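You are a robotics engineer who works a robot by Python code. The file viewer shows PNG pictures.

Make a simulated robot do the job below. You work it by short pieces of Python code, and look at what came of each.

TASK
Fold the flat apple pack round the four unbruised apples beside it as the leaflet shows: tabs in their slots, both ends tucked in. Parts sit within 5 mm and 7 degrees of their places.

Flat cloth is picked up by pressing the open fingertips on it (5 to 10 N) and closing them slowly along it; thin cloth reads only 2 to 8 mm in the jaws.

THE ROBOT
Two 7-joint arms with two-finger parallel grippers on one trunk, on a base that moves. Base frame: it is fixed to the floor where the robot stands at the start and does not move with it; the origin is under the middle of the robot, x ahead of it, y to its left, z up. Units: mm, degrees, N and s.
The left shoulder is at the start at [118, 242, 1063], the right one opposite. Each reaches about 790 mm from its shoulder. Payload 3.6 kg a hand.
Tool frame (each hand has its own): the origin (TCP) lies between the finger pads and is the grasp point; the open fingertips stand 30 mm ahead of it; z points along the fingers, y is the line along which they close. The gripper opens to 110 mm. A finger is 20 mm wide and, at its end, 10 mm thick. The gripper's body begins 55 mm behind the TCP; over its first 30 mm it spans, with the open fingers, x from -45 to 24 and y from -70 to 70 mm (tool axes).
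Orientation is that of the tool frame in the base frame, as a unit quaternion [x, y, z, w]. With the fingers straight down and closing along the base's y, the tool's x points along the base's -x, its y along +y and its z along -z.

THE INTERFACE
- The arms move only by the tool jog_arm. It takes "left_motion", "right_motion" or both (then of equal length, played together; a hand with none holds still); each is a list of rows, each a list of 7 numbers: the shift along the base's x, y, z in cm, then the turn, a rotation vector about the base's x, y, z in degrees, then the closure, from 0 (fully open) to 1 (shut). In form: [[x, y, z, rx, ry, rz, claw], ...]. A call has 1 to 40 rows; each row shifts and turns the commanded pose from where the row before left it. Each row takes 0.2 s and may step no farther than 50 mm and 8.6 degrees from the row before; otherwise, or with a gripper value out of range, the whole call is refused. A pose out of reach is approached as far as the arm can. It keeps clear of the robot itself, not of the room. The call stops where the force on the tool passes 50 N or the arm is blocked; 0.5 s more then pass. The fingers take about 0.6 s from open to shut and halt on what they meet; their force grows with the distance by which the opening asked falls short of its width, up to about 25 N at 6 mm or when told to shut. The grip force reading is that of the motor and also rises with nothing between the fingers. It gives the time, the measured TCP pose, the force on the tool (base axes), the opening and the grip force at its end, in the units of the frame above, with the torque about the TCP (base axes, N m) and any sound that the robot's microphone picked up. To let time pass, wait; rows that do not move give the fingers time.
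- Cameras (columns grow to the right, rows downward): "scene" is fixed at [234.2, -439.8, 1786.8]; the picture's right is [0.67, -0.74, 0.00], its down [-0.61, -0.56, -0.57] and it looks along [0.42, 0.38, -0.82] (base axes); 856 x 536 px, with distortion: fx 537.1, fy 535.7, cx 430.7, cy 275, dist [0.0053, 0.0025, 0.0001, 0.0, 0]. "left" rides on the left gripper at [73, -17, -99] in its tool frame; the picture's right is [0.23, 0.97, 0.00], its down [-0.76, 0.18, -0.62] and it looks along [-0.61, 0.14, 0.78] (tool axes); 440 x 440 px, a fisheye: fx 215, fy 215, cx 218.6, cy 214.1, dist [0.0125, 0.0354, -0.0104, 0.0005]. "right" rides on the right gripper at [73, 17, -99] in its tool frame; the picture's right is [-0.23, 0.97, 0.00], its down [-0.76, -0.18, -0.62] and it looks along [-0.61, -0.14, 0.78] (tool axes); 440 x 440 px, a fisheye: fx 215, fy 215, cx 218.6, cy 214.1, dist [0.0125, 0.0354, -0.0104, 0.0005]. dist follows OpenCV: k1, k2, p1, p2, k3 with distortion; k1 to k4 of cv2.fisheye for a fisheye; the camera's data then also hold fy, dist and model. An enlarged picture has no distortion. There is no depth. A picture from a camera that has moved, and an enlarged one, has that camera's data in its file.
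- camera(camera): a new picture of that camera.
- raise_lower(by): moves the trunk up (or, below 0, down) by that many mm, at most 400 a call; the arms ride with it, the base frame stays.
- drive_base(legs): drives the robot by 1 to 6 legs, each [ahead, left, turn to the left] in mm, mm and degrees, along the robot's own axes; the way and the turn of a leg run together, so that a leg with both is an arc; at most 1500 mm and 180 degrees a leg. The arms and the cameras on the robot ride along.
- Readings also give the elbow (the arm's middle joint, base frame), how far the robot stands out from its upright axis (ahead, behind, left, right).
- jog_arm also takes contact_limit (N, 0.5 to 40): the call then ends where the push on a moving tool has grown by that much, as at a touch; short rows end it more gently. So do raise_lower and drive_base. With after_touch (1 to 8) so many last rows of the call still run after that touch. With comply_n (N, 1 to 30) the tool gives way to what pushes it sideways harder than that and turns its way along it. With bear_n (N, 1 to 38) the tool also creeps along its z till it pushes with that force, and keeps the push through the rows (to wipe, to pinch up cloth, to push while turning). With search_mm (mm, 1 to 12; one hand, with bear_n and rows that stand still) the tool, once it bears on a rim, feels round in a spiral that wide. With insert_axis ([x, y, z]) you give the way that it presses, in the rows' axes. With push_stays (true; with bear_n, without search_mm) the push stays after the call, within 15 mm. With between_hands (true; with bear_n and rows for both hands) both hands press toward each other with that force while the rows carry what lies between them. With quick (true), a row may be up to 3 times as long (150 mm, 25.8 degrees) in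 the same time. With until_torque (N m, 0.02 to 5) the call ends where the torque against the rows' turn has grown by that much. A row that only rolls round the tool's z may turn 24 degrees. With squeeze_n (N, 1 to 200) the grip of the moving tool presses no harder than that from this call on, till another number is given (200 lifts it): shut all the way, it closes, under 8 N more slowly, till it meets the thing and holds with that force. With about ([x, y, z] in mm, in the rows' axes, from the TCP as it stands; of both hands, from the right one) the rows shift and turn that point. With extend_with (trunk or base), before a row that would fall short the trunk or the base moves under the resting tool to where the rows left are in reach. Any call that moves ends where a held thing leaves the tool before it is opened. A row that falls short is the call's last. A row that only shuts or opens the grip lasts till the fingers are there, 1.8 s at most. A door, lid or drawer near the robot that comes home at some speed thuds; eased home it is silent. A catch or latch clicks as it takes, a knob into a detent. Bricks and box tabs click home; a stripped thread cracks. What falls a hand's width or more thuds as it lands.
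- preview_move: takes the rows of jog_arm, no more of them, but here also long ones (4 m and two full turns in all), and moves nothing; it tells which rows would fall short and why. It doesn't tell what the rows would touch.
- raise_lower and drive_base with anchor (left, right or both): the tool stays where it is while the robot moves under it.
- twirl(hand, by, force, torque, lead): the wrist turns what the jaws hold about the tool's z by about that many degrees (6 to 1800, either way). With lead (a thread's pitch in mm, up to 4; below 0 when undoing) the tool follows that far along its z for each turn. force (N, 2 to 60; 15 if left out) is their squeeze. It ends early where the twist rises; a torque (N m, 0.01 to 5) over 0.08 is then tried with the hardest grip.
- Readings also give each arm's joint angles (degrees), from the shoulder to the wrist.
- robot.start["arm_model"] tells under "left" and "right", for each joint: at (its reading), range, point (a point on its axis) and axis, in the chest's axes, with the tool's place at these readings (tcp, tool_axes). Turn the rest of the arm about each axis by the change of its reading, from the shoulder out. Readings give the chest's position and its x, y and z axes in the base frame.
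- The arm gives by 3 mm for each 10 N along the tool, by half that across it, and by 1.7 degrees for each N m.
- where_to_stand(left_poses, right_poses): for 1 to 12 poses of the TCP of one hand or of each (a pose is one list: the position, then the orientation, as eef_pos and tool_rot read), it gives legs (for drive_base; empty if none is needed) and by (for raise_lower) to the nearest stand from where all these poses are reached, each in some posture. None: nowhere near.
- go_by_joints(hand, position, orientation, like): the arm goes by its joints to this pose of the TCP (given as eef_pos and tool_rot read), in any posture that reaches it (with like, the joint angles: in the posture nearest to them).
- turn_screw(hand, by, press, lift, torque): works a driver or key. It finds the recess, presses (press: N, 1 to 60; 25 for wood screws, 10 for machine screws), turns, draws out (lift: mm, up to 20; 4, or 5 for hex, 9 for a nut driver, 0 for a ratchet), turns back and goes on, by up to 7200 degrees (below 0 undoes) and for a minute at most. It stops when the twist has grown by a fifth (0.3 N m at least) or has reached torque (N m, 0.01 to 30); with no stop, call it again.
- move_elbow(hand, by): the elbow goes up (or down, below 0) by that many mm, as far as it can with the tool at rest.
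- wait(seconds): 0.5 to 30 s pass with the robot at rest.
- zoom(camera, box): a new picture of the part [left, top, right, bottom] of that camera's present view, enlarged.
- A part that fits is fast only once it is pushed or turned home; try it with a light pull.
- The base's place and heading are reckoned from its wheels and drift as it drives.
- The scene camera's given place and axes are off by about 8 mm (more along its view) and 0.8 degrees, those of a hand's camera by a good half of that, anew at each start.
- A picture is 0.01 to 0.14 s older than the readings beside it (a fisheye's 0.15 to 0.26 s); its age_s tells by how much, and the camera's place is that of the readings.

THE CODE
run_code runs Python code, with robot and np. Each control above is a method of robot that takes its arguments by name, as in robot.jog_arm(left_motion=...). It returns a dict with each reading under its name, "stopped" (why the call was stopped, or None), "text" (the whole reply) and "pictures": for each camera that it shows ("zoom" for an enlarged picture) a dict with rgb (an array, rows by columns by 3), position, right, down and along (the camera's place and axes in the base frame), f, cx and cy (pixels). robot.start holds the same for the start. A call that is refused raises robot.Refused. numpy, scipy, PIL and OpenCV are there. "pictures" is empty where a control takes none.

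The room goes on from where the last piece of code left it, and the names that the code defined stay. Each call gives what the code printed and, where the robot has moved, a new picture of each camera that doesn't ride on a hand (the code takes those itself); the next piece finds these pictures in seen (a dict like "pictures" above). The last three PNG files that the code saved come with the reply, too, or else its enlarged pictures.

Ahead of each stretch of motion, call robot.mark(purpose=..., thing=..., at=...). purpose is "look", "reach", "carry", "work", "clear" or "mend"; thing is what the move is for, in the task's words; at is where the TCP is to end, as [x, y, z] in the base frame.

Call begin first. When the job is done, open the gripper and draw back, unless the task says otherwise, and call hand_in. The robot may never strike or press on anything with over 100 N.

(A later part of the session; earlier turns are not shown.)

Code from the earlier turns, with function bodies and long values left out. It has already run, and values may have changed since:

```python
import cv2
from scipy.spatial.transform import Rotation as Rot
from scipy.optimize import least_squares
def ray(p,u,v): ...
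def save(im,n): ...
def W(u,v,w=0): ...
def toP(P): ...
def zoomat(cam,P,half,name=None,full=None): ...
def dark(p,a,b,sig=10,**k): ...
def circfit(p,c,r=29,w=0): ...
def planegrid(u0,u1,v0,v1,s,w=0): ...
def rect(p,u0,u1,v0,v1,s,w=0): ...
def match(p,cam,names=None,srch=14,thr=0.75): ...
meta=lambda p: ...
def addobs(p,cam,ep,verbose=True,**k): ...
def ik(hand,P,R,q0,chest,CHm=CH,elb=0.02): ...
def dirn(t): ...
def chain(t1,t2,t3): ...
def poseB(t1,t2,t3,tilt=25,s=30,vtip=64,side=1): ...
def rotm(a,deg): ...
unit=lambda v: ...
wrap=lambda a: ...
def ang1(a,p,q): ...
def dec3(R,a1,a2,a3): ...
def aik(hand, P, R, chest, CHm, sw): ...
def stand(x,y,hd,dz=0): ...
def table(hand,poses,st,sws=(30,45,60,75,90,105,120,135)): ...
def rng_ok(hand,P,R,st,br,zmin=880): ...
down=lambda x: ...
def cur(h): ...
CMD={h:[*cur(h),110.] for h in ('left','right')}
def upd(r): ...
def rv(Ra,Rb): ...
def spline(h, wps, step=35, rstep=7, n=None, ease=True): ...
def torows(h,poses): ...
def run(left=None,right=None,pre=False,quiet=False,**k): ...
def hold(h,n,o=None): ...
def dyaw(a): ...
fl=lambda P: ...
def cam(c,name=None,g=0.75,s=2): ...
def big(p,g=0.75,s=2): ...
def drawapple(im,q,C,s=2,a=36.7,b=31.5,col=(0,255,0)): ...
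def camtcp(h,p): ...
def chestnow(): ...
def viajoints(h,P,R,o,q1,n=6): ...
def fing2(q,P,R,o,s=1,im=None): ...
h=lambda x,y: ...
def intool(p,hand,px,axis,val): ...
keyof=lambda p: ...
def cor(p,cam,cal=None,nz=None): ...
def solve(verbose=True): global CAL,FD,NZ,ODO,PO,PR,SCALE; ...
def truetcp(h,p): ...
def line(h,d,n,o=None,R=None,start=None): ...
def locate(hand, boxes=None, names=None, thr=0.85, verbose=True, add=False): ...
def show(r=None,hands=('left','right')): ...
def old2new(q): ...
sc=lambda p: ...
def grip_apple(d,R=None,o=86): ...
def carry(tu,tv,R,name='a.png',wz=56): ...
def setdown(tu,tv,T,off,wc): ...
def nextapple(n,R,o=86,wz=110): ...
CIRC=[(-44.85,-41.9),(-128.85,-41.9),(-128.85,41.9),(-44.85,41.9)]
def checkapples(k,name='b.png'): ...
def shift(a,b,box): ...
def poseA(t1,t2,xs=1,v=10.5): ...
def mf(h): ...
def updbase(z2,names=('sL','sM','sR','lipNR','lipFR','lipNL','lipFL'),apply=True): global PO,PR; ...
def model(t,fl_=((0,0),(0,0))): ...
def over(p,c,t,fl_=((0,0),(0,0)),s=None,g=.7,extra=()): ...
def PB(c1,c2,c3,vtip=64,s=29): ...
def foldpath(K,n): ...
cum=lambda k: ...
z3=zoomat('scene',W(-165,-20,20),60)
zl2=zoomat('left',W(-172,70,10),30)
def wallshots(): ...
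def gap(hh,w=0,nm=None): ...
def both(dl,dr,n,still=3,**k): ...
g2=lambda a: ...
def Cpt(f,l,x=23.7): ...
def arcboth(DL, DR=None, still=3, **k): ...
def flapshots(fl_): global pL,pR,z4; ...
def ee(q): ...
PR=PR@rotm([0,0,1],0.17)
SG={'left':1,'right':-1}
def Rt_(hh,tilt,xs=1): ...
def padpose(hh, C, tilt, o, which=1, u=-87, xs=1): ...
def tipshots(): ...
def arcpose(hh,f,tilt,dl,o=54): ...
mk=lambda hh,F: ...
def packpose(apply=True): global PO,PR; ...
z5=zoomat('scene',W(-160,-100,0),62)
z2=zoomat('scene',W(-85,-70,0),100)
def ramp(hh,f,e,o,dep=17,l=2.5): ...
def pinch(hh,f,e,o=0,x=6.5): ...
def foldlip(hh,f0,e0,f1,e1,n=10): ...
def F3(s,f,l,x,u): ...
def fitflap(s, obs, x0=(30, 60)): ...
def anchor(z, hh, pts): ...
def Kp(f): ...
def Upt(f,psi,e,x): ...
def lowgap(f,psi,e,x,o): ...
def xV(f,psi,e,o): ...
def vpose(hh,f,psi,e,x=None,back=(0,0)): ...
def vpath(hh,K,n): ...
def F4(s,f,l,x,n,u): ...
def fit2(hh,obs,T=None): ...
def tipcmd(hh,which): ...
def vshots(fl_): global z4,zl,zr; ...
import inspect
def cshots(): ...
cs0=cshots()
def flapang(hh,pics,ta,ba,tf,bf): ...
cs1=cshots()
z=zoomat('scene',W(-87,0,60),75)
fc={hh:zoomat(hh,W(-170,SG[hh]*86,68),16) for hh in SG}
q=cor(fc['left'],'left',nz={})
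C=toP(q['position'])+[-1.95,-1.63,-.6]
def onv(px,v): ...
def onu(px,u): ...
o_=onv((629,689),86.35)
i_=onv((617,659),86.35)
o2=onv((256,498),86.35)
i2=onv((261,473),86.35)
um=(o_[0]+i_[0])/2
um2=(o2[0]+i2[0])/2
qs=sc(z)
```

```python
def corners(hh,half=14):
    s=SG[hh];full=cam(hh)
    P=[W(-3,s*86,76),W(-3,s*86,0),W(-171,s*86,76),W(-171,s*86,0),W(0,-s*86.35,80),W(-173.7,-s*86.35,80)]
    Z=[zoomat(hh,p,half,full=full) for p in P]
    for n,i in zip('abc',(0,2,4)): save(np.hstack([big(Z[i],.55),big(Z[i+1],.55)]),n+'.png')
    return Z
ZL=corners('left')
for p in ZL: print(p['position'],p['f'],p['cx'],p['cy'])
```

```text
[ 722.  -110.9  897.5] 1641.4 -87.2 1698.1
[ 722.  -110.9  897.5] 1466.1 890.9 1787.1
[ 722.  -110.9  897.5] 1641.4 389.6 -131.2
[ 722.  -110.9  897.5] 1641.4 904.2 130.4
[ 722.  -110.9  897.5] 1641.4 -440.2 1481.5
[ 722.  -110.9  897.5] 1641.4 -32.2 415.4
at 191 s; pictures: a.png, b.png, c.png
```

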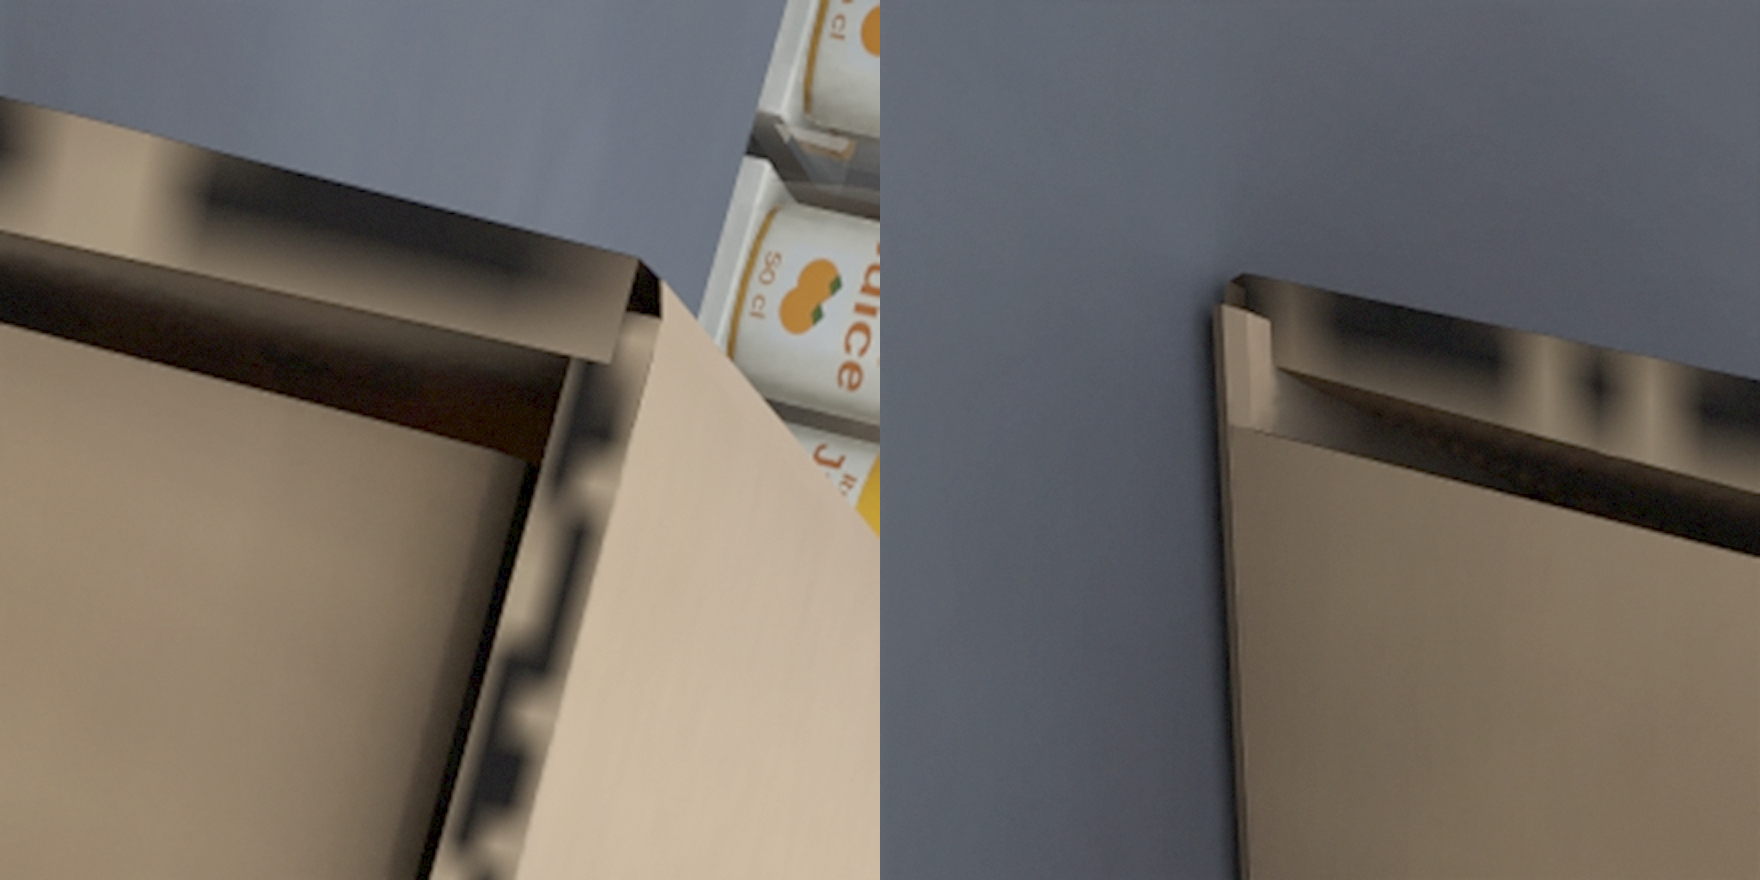

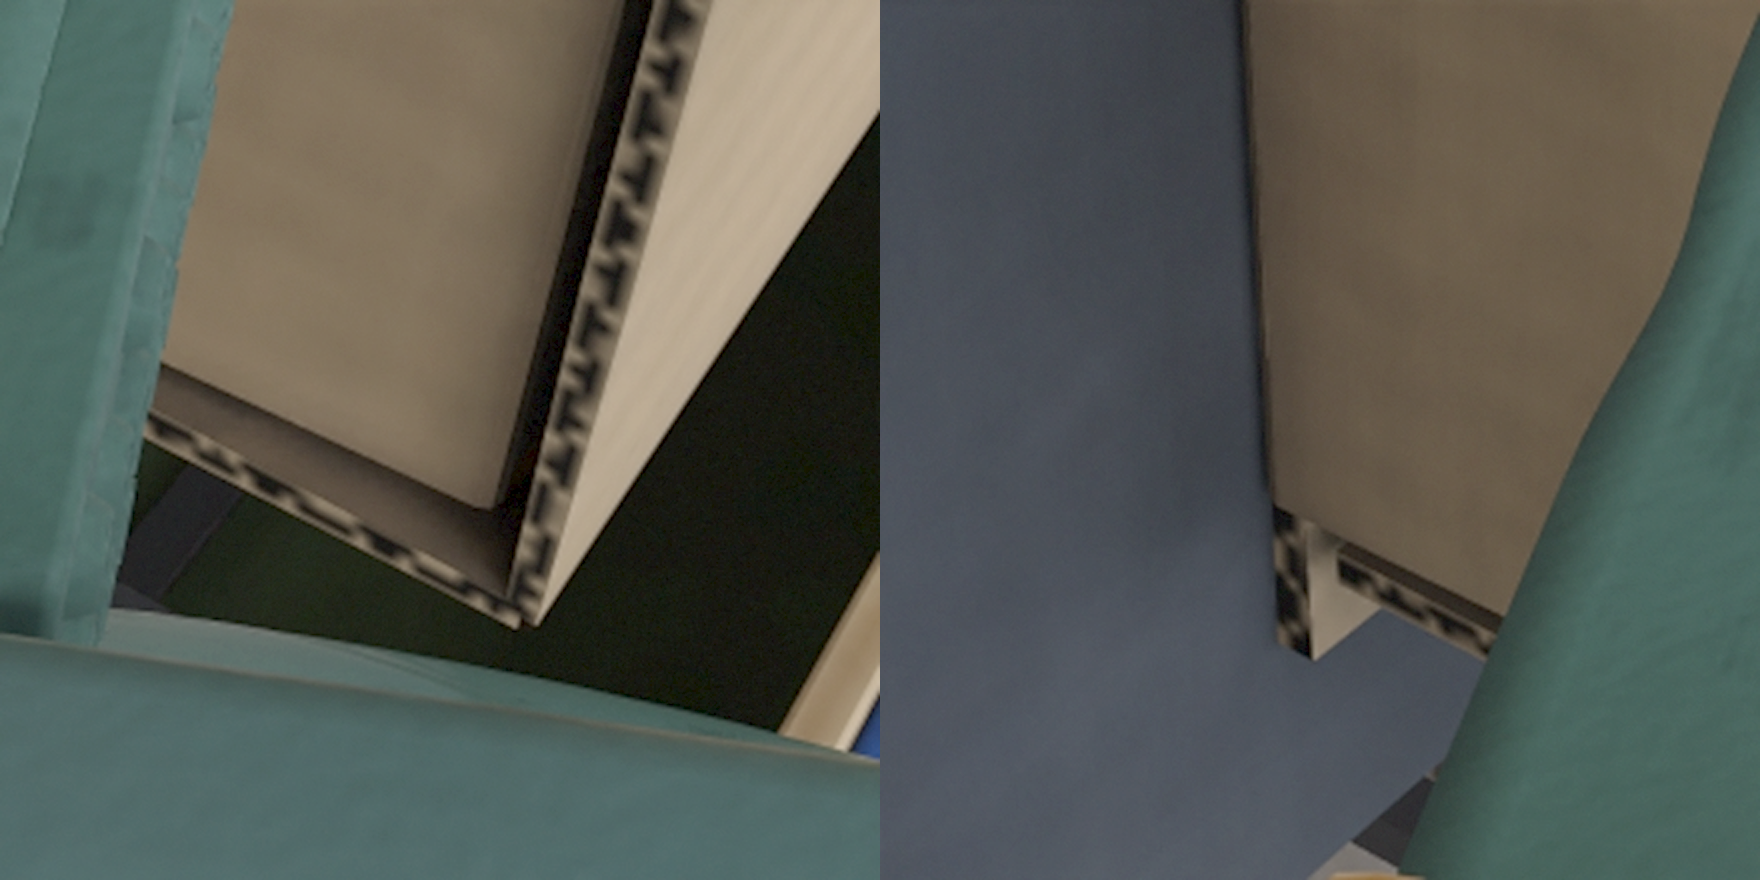

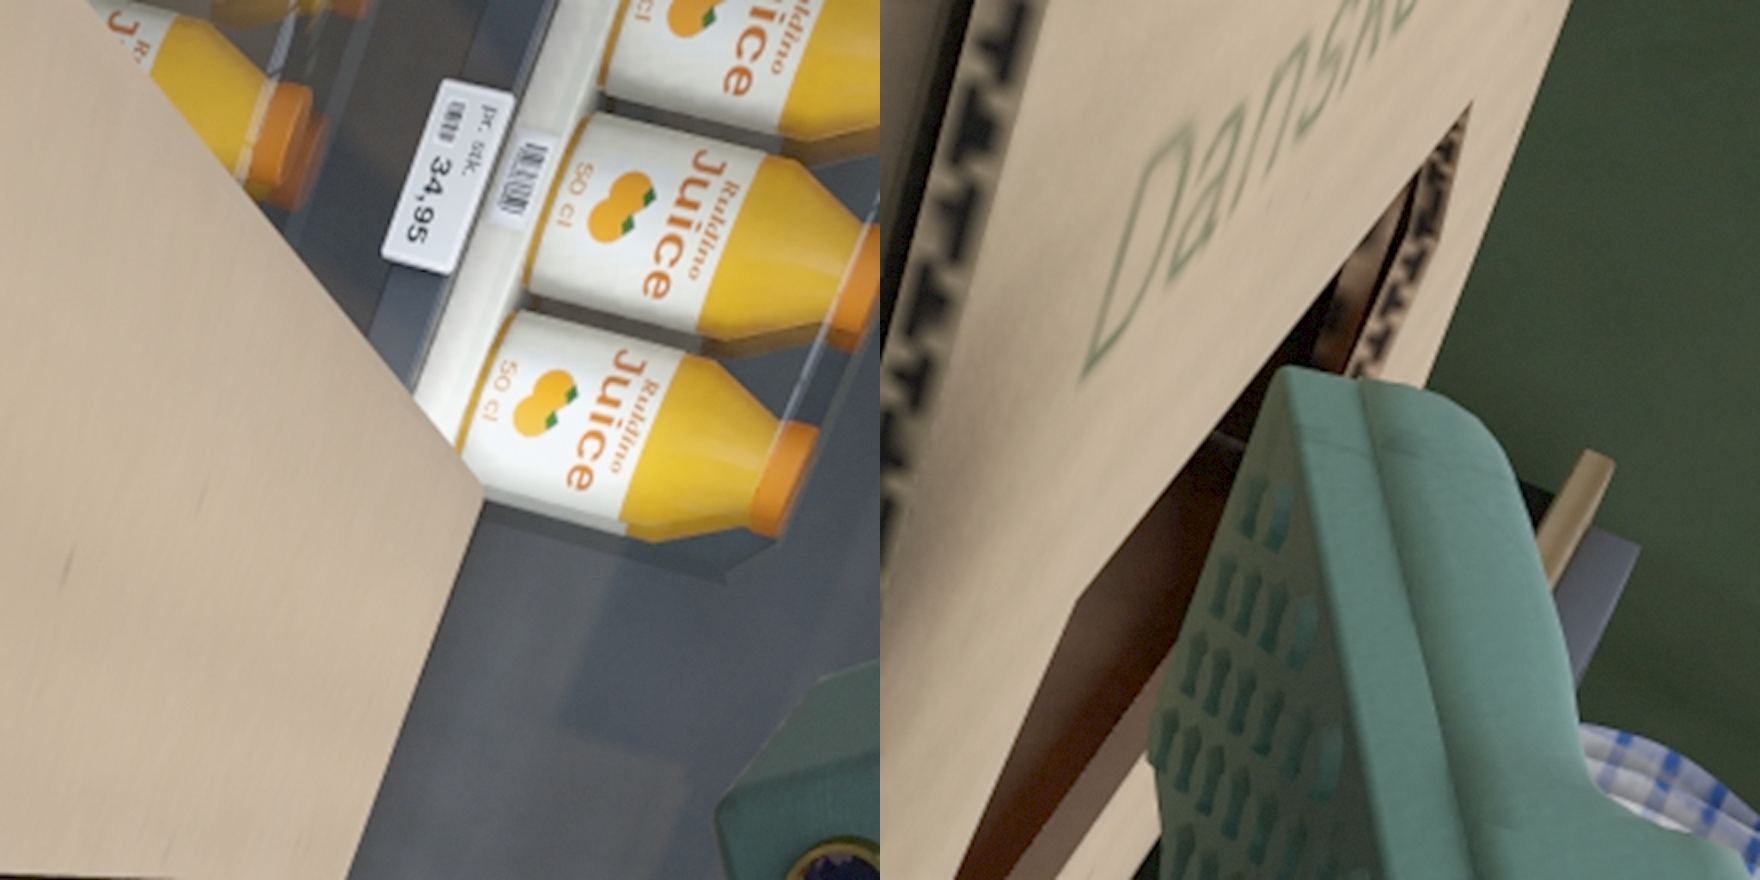

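```python
from scipy.ndimage import map_coordinates,gaussian_filter1d
def refine(p,a,b,n=7,rad=4):
    a=np.array(h(*a));b=np.array(h(*b));t=(b-a)/np.linalg.norm(b-a);nn=np.array([-t[1],t[0]]);im=(p['rgb']/255.);out=[]
    ss=np.arange(-rad,rad+.01,.1)
    for f in np.linspace(.1,.9,n):
        c=a+(b-a)*f;L=np.linalg.norm(b-a)*.06;X=c+ss[:,None,None]*nn+np.linspace(-L,L,15)[None,:,None]*t
        g=np.stack([map_coordinates(im[...,k],[X[...,1],X[...,0]],order=1,mode='nearest').mean(1) for k in range(3)],-1)
        e=np.linalg.norm(gaussian_filter1d(g,6,axis=0,order=1,mode='nearest'),axis=1);out.append(c+nn*ss[e.argmax()])
    return [PR.T@ray(p,*x)[1] for x in out]
def plane(Z,segs):
    D=np.array([d for i,a,b in segs for d in refine(Z[i],a,b)]);n=np.linalg.svd(D)[2][-1];return n,np.degrees(np.abs(D@n).max())
def vp(a,b,sg):
    d=np.cross(a[0],b[0]);d/=np.linalg.norm(d);return d*np.sign(d@sg)
Lx=dict(fb=[(0,(0,322),(527,460)),(1,(378,430),(880,556))],ff=[(2,(162,363),(470,503)),(3,(470,541),(624,616))],
 wb=[(0,(0,96),(638,257)),(1,(365,273),(880,379))],wf=[(2,(144,437),(517,629)),(3,(505,608),(607,661))],
 tb=[(0,(660,279),(880,537)),(4,(92,0),(484,491))],tf=[(2,(538,626),(880,112))],
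 te=[(0,(662,319),(519,880)),(2,(538,626),(712,0))],be=[(1,(332,306),(359,880)),(3,(392,480),(364,0))])
PL={k:plane(ZL,v) for k,v in Lx.items()};print({k:round(v[1],3) for k,v in PL.items()})
dF=vp(PL['fb'],PL['ff'],[0,0,1]);dW=vp(PL['wb'],PL['wf'],[0,0,1]);dV=vp(PL['tb'],PL['tf'],[0,1,0]);dU=vp(PL['te'],PL['be'],[1,0,0])
an=lambda a,b:np.degrees(np.arccos(a@b))
print('flap vs v',an(dF,dV),'walls vs v',an(dW,dV),'flap vs walls',an(dF,dW),'u,v',an(dU,dV),'walls vs u',an(dW,dU),'flap vs u',an(dF,dU))
```

```text
{'fb': np.float64(0.01), 'ff': np.float64(0.017), 'wb': np.float64(0.045), 'wf': np.float64(0.069), 'tb': np.float64(0.017), 'tf': np.float64(0.006), 'te': np.float64(0.059), 'be': np.float64(0.019)}
flap vs v 93.24162914124808 walls vs v 90.44423383673639 flap vs walls 2.797395357633113 u,v 90.67244413181318 walls vs u 90.8438690004284 flap vs u 90.8091775530344
at 191 s; pictures: none, as the robot has not moved
```

```python
z6=zoomat('scene',W(-175,-20,5),50);save(big(z6,.6,2),'a.png')
z7=robot.zoom(camera='scene',box=[180,5,380,130])['pictures']['zoom'];save(big(z7,.8,2),'b.png')
z8=zoomat('right',W(-171,-86,0),14);save(big(z8,.55),'c.png')
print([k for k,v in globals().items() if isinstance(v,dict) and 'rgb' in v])
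```

```text
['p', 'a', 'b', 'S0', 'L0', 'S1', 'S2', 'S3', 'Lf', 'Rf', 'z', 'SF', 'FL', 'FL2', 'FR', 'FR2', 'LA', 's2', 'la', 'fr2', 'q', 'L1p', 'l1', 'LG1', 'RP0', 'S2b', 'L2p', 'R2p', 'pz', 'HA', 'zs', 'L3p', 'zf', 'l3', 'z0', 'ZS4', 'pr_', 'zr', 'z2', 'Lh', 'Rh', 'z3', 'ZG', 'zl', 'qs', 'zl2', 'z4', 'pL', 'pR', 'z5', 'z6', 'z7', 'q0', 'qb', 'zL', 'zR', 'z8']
at 191 s; pictures: a.png, b.png, c.png
```

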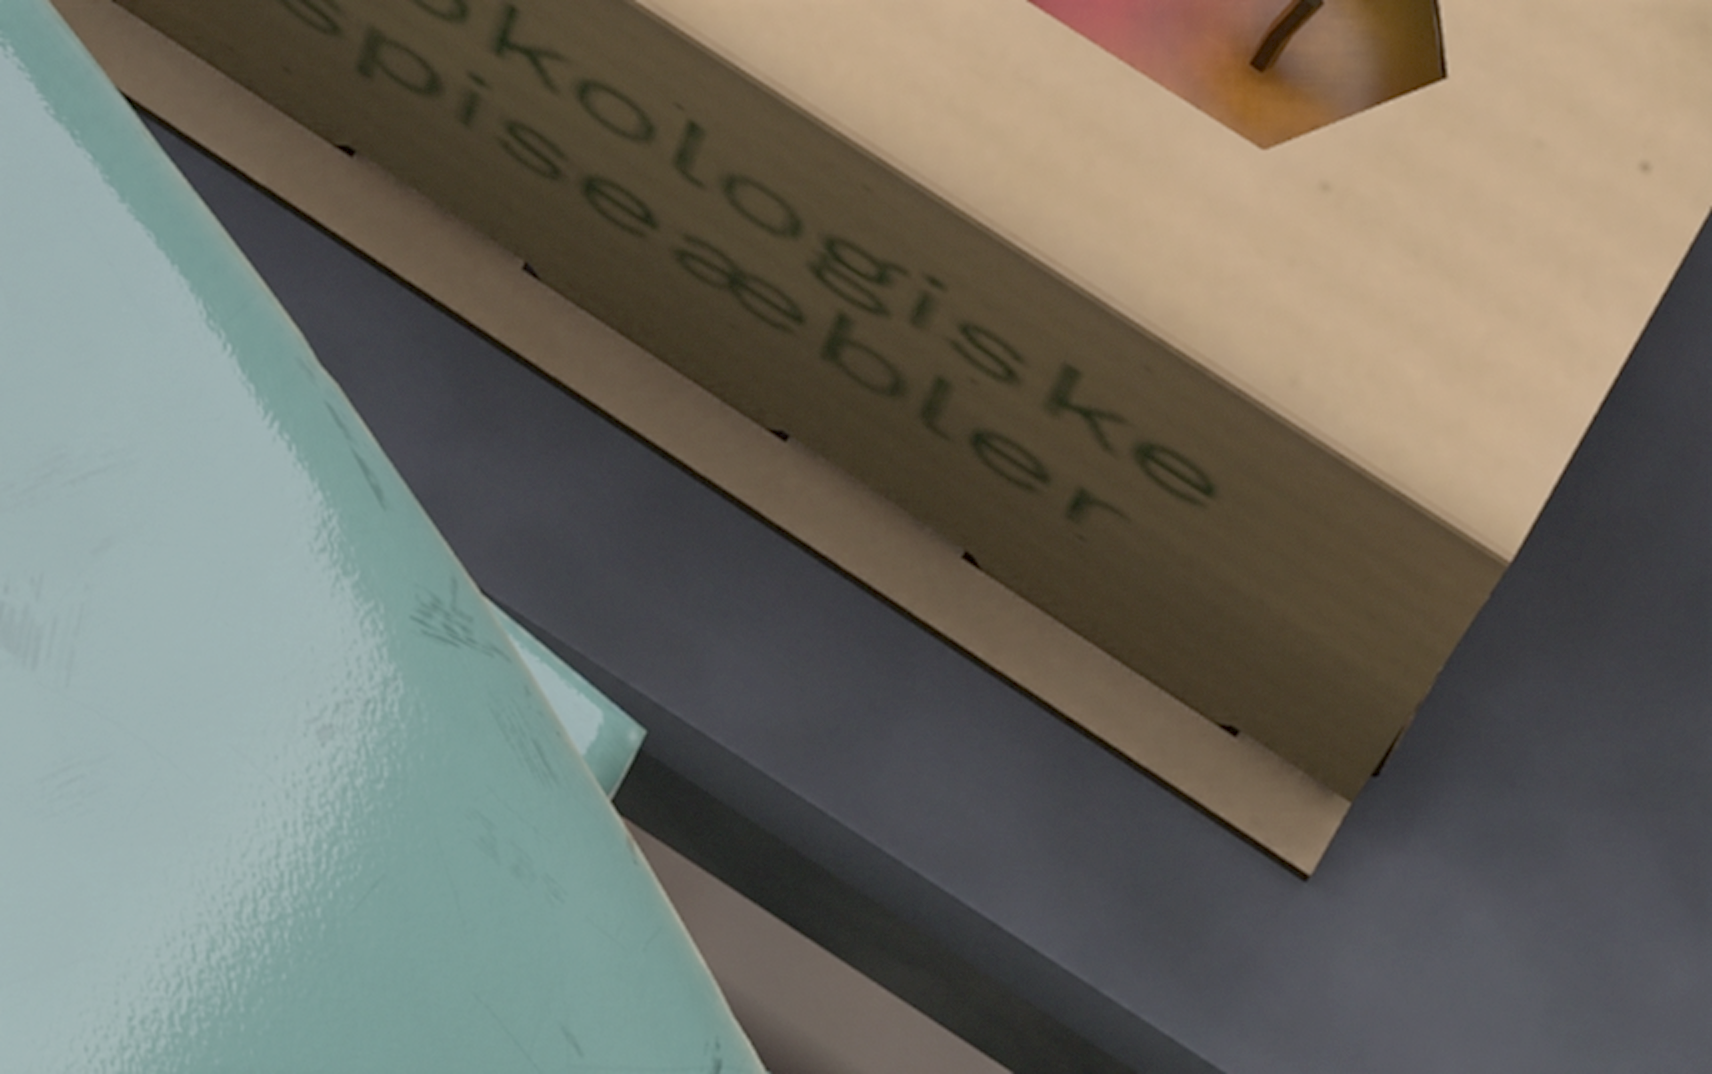

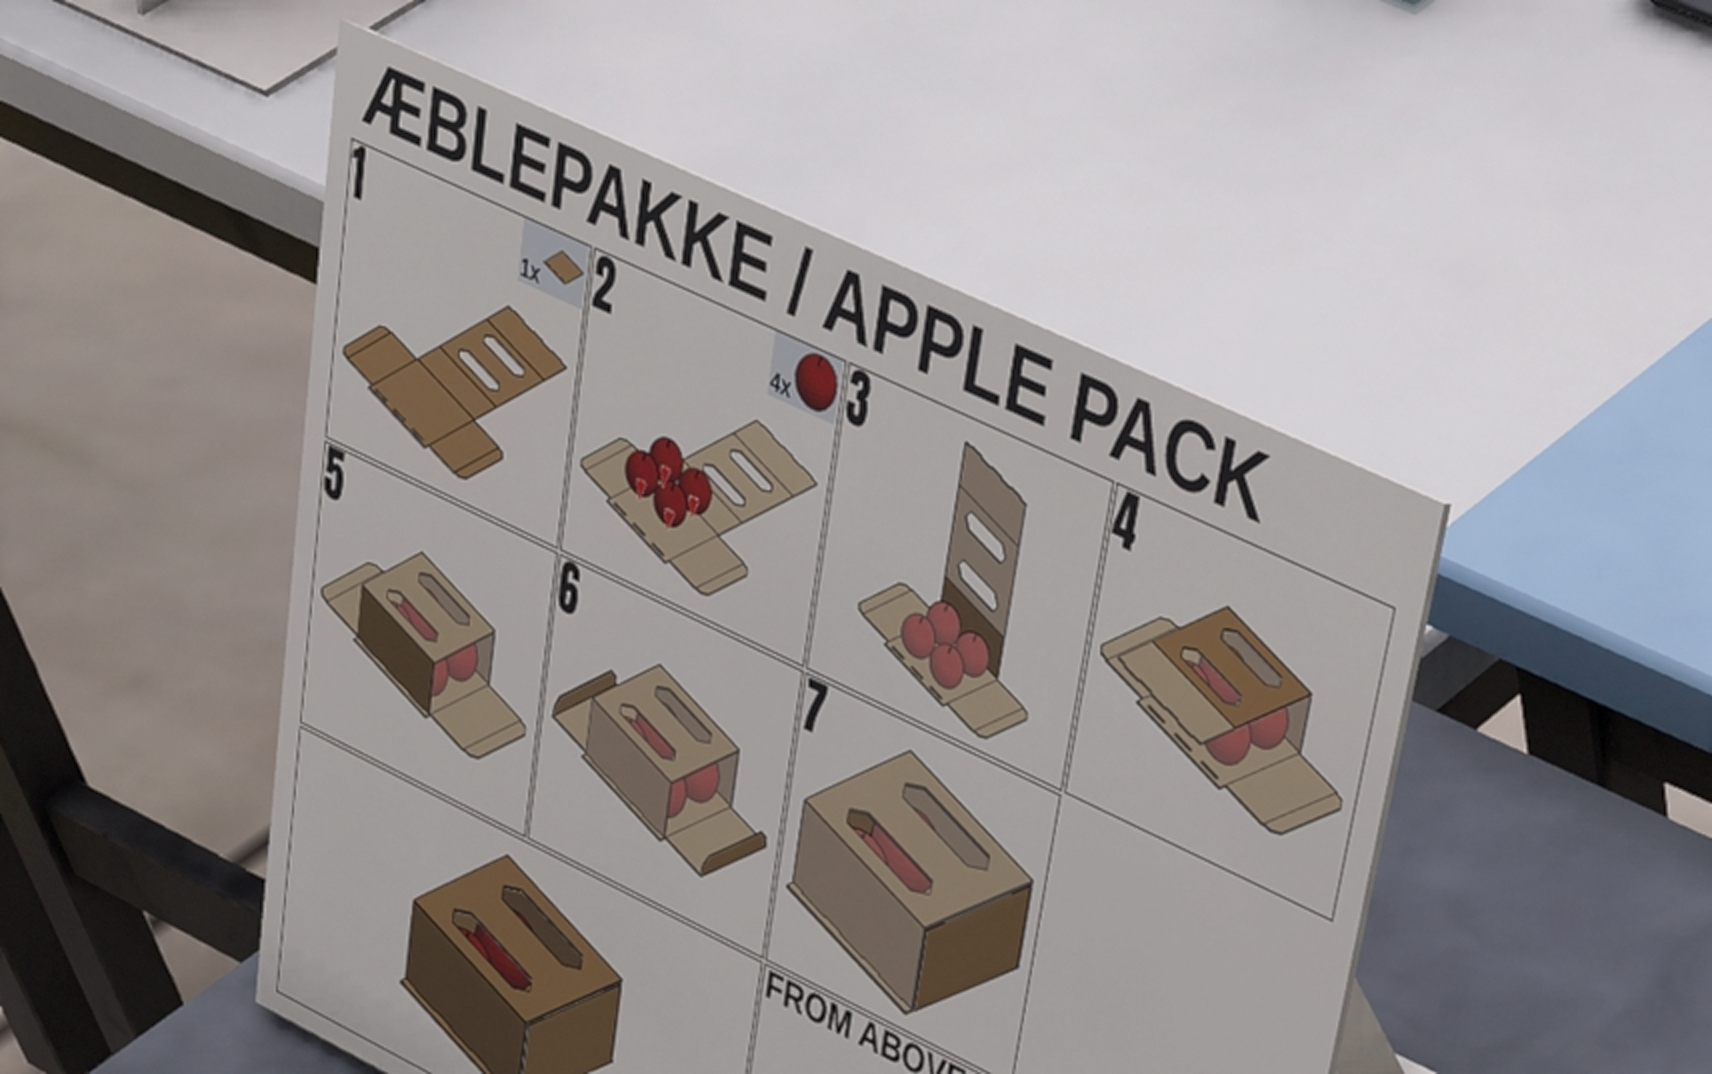

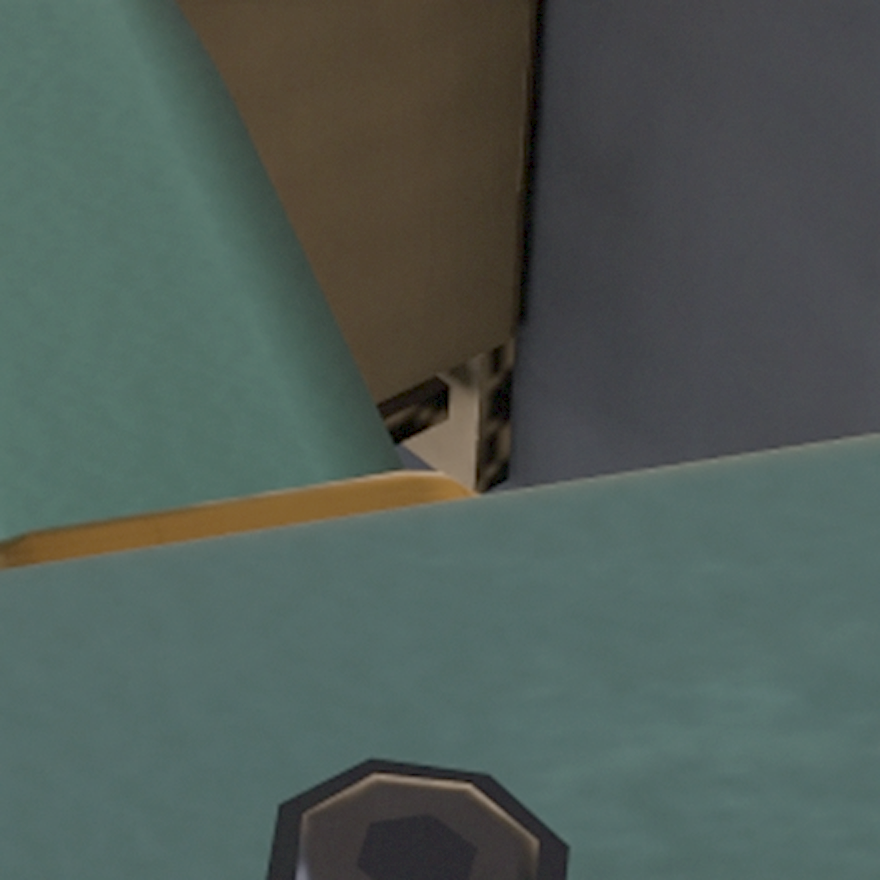

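```python
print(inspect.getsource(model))
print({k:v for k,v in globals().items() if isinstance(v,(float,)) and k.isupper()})
# camera pose from the base and the back wall only
U_=np.cross(PL['be'][0],dV);U_/=np.linalg.norm(U_);U_*=np.sign(U_[0])
def pts(Z,L): return [PR.T@ray(Z[i],*h(*px))[1] for i,px in L]
D=pts(ZL,[(0,(623.5,310)),(1,(367,313)),(3,(434,660)),(2,(538,626)),(3,(458,583)),(0,(662,319)),(3,(399,642))])
def res(x):
    Q=Rot.from_rotvec(x[3:6]).as_matrix();C=x[:3];r=[]
    for d,X in zip(D[:3],([x[6],86.35,78.85],[0,86.35,-1.5],[-184.25,86.35,0])):
        d=Q@d;e=np.array(X)-C;r+=list((e-d*(e@d))/.15)
    v=Q@dV;r+=[v[0]/.002,v[2]/.002];f=Q@dF;r+=[f[0]/.002]
    return r
f=least_squares(res,np.r_[toP(ZL[0]['position']),0,0,0,0]);print(f.x[:3],np.degrees(f.x[3:6]),f.x[6],np.round(f.fun,1))
Q=Rot.from_rotvec(f.x[3:6]).as_matrix();C=f.x[:3]
for n,d in zip(('wall top','wall foot','base front','top front outer','front wall foot','top back outer','base front under'),D):
    d=Q@d;print(n,C+d*(86.35-C[1])/d[1])
```

```text
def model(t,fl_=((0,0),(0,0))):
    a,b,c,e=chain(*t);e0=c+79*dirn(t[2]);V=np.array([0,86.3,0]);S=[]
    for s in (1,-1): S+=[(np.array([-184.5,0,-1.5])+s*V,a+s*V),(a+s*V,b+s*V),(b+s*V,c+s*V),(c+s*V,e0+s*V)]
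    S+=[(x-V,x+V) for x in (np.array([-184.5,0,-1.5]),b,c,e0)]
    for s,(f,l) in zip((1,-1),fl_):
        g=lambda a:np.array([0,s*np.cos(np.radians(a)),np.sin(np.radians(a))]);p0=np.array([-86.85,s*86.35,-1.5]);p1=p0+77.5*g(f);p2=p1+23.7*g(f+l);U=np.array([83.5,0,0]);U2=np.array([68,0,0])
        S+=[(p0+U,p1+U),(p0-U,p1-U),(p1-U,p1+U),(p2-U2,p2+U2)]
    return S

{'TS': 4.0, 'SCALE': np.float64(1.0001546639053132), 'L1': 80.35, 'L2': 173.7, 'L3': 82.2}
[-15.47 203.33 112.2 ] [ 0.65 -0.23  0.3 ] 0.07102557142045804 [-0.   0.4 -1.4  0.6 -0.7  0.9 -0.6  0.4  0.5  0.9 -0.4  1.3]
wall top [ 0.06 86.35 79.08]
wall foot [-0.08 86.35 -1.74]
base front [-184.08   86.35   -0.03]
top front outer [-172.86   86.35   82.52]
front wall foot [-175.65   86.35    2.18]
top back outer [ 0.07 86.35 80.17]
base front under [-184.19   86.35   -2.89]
at 191 s; pictures: none, as the robot has not moved
```

```python
names=['pz','HA','zs','L3p','zf','l3','z0','ZS4','pr_','z2','Lh','Rh','z3','ZG','zl2','pL','pR','z5','zL','zR']
T_=[]
for n in names:
    p=globals()[n];im=cv2.resize(big(p,.7,1),(350,300));cv2.putText(im,n,(5,22),0,.8,(0,255,0),2);T_.append(im)
save(np.vstack([np.hstack(T_[i:i+5]) for i in range(0,20,5)]),'a.png')
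print(list(z6.keys()))
```

```text
['position', 'right', 'down', 'along', 'f', 'cx', 'cy', 'age_s', 'rgb']
at 191 s; pictures: a.png
```

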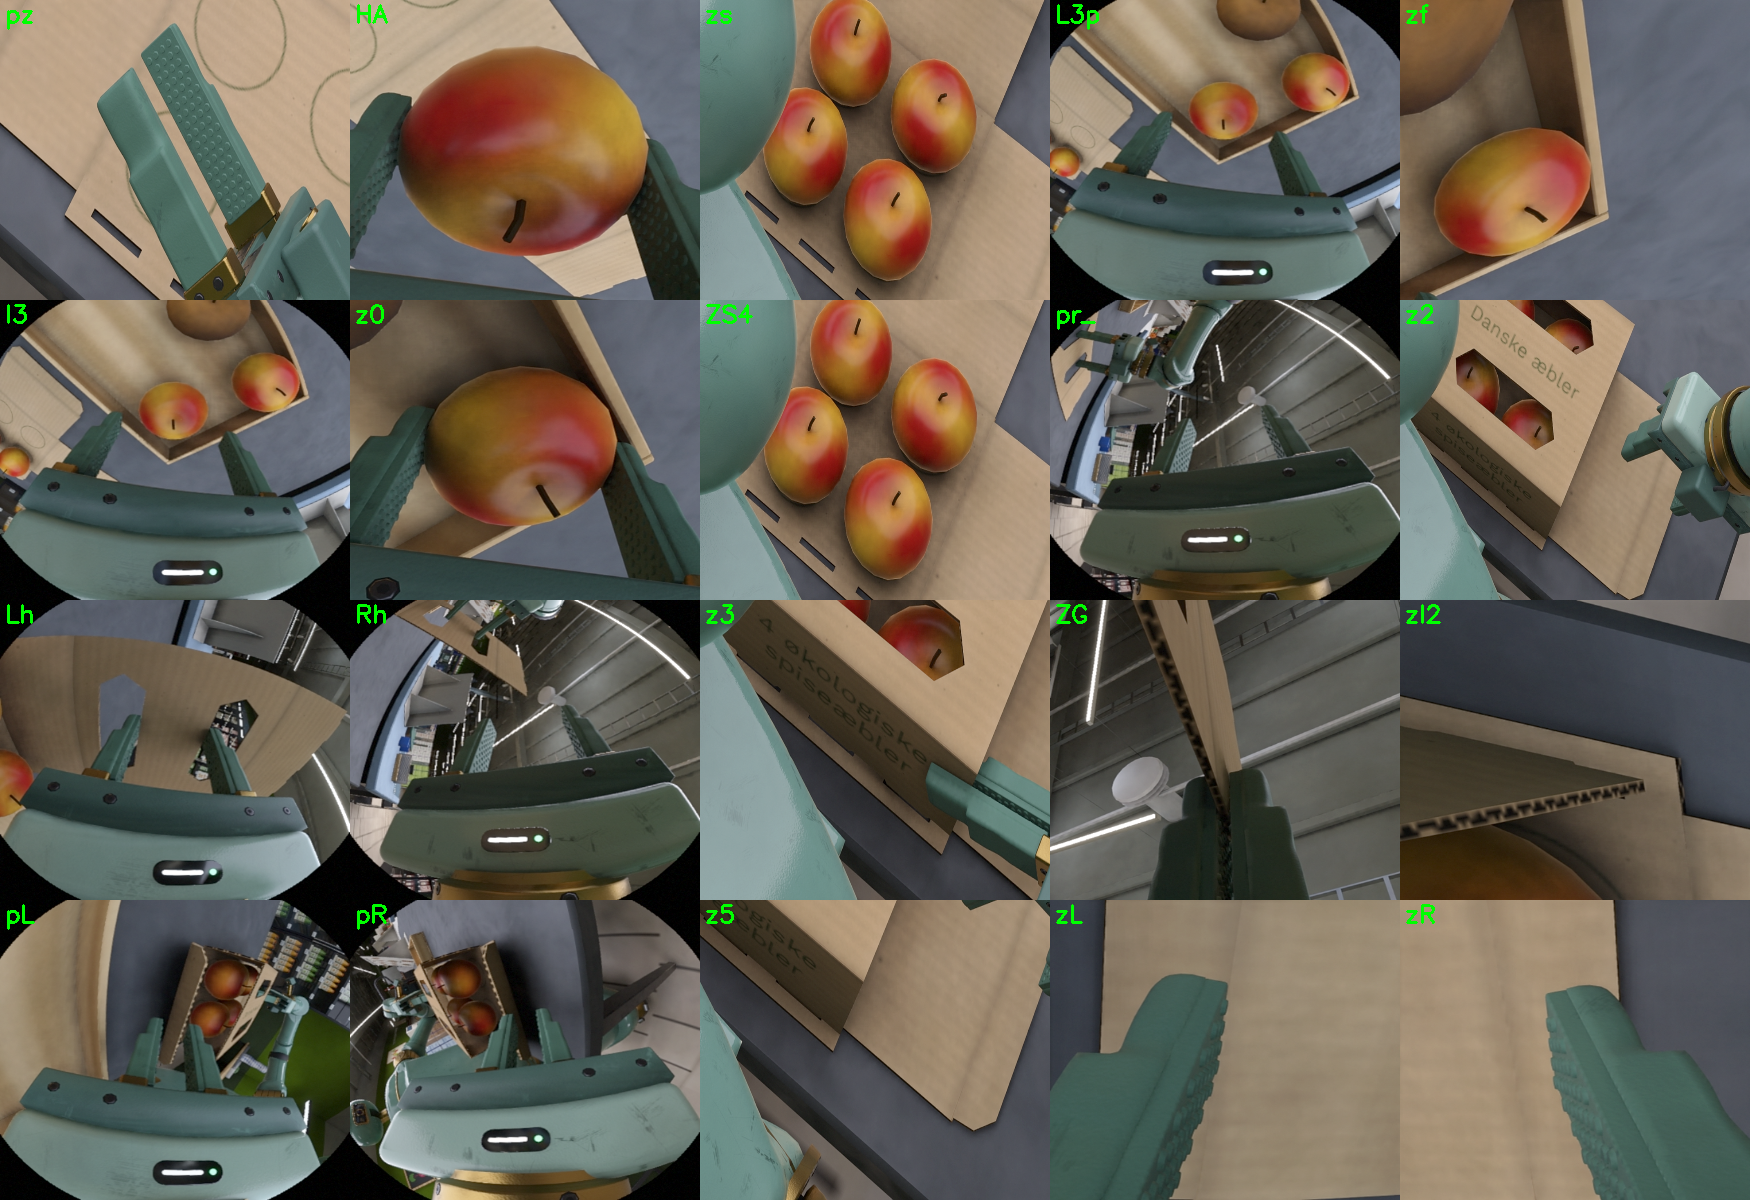

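```python
def crop(p,c,fz=9000,wd=850,ht=600):
    k=fz/p['f'];M=np.array([[k,0,wd*.8-k*c[0]],[0,k,ht*.88-k*c[1]]]);im=cv2.warpAffine(p['rgb'],M,(wd,ht),flags=cv2.INTER_CUBIC);return np.clip((im/255.)**.6*255,0,255).astype(np.uint8)
A=[crop(z3,((941-700)/350*856,(853-600)/300*536)),crop(z2,((1543-1400)/350*856,(548-300)/300*536)),crop(z5,((835-700)/350*856,(1050-900)/300*536)),crop(z6,(1307/2,878/2))]
save(np.vstack([np.hstack(A[:2]),np.hstack(A[2:])]),'a.png');save(big(zl2,.6),'b.png')
print([p['f'] for p in (z3,z2,z5,z6)])
```

```text
[3785.2, 2301.0, 3689.3, 4571.9]
at 191 s; pictures: a.png, b.png
```

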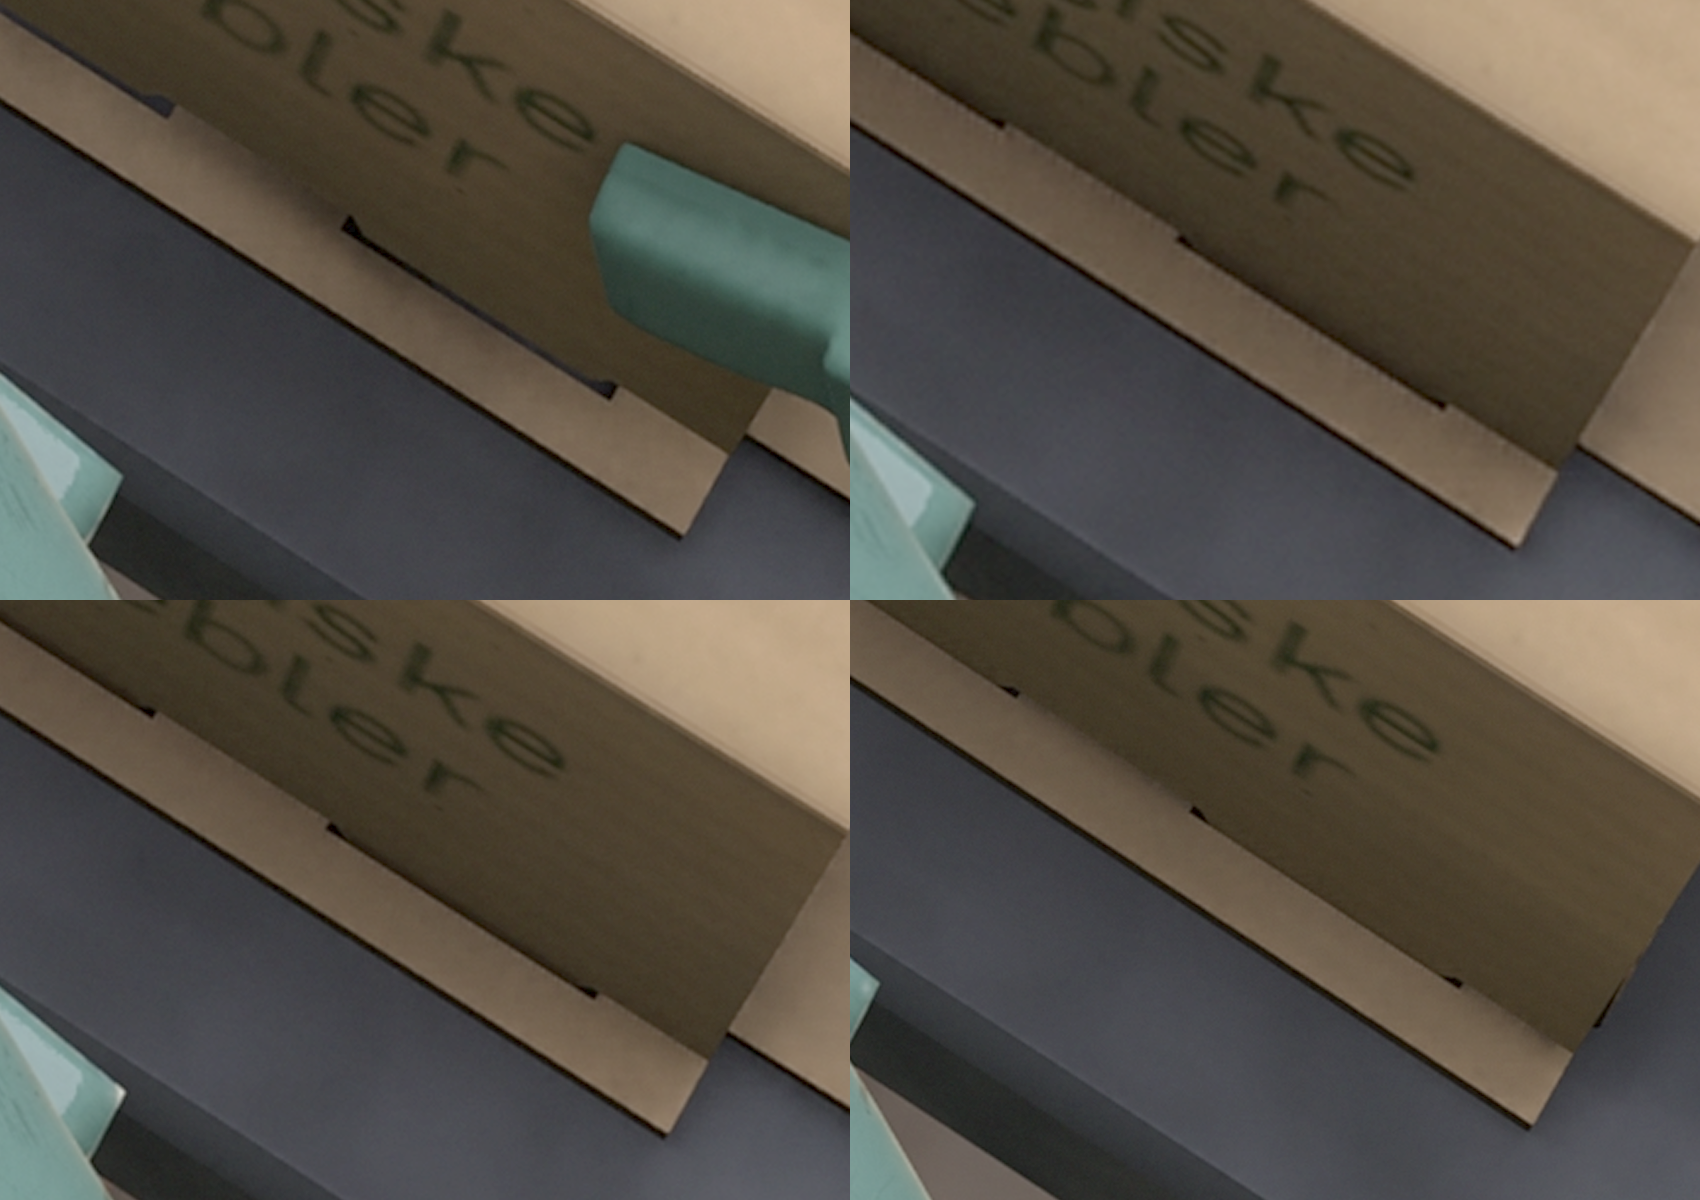

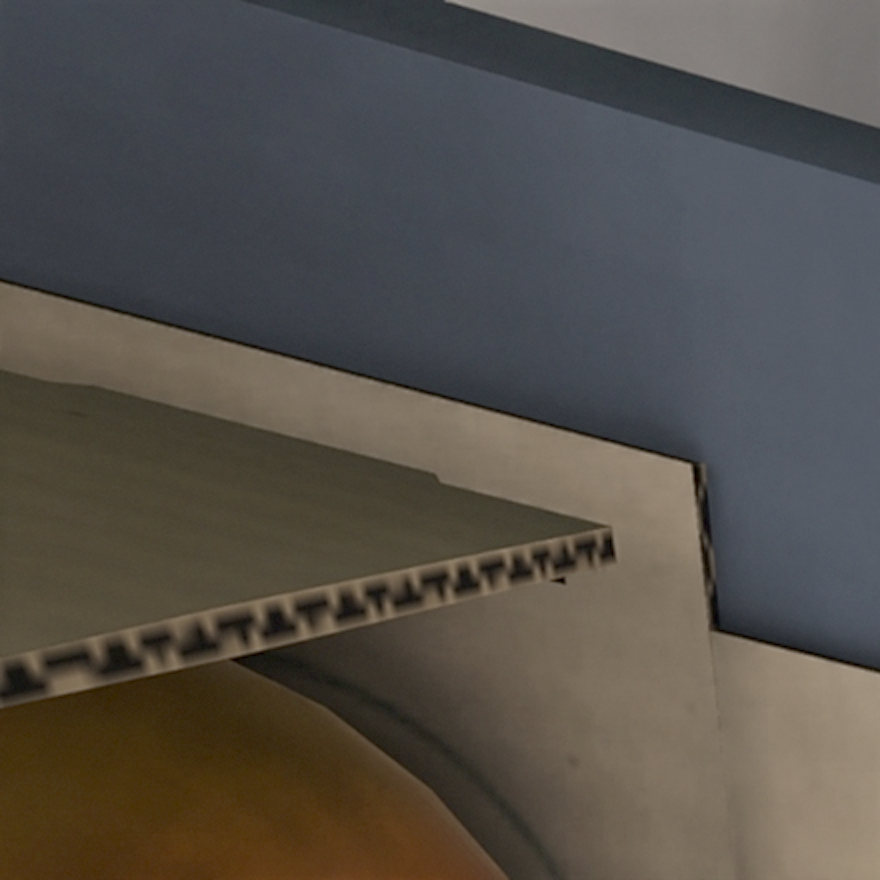

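```python
P0,R0,o0=CMD['right'];u0=toP(P0)[0]
pa=spline('right',[(P0+PR@np.array([(-164-u0)*.5,-2.5,0]),None,None),(P0+PR@np.array([-164-u0,-1,-3]),None,None)],step=20)
pb=line('right',[0,0,-14],10,start=pa[-1])
t=run(right=pa+pb,pre=True)
if t.startswith('every'):
    robot.mark(purpose='reach',thing='top of the apple pack over the tabs',at=fl(pa[-1][0]))
    run(right=pa)
    robot.mark(purpose='work',thing='tabs of the apple pack',at=fl(pb[-3][0]))
    r=run(right=pb,contact_limit=14);print(r['stopped']);print([l for l in r['text'].splitlines() if 'ound' in l or 'click' in l])
    g1=zoomat('left',W(-171,86,0),14);save(np.hstack([big(ZL[3],.55),big(g1,.55)]),'a.png')
    z9=zoomat('scene',W(-160,-60,30),55);save(big(z9,.6,2),'b.png')
```

```text
16 rows: every row is in reach
t 193.0 []
  right P [-163.72 -112.59   83.25] err [ 0.28 -0.55 -0.22] F [-0.33  0.64 -0.4 ] Tq(Ncm) [ 0.55 -4.09  0.  ] op 34.8 gf 0.0 
     q [ 56.8  89.  -66.9 133.  -49.2  53.7 -16.8] el [ 424.6 -800.  1044.9]
t 195.7 ["stopped in row 10 (right hand): the force on the tool changed by as much as was asked; the commanded pose now lies on the row's line, as far along as "]
  right P [-164.03 -112.65   75.45] err [0. 0. 0.] F [-1.15 -0.38  6.  ] Tq(Ncm) [20.65 -4.3   5.  ] op 36.0 gf 2.0 
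     q [ 55.5  88.1 -67.4 131.9 -48.8  53.7 -19. ] el [ 426.9 -796.9 1039.5]
stopped in row 10 (right hand): the force on the tool changed by as much as was asked; the commanded pose now lies on the row's line, as far along as the tool got
[]
at 196 s; pictures: scene, a.png, b.png
```

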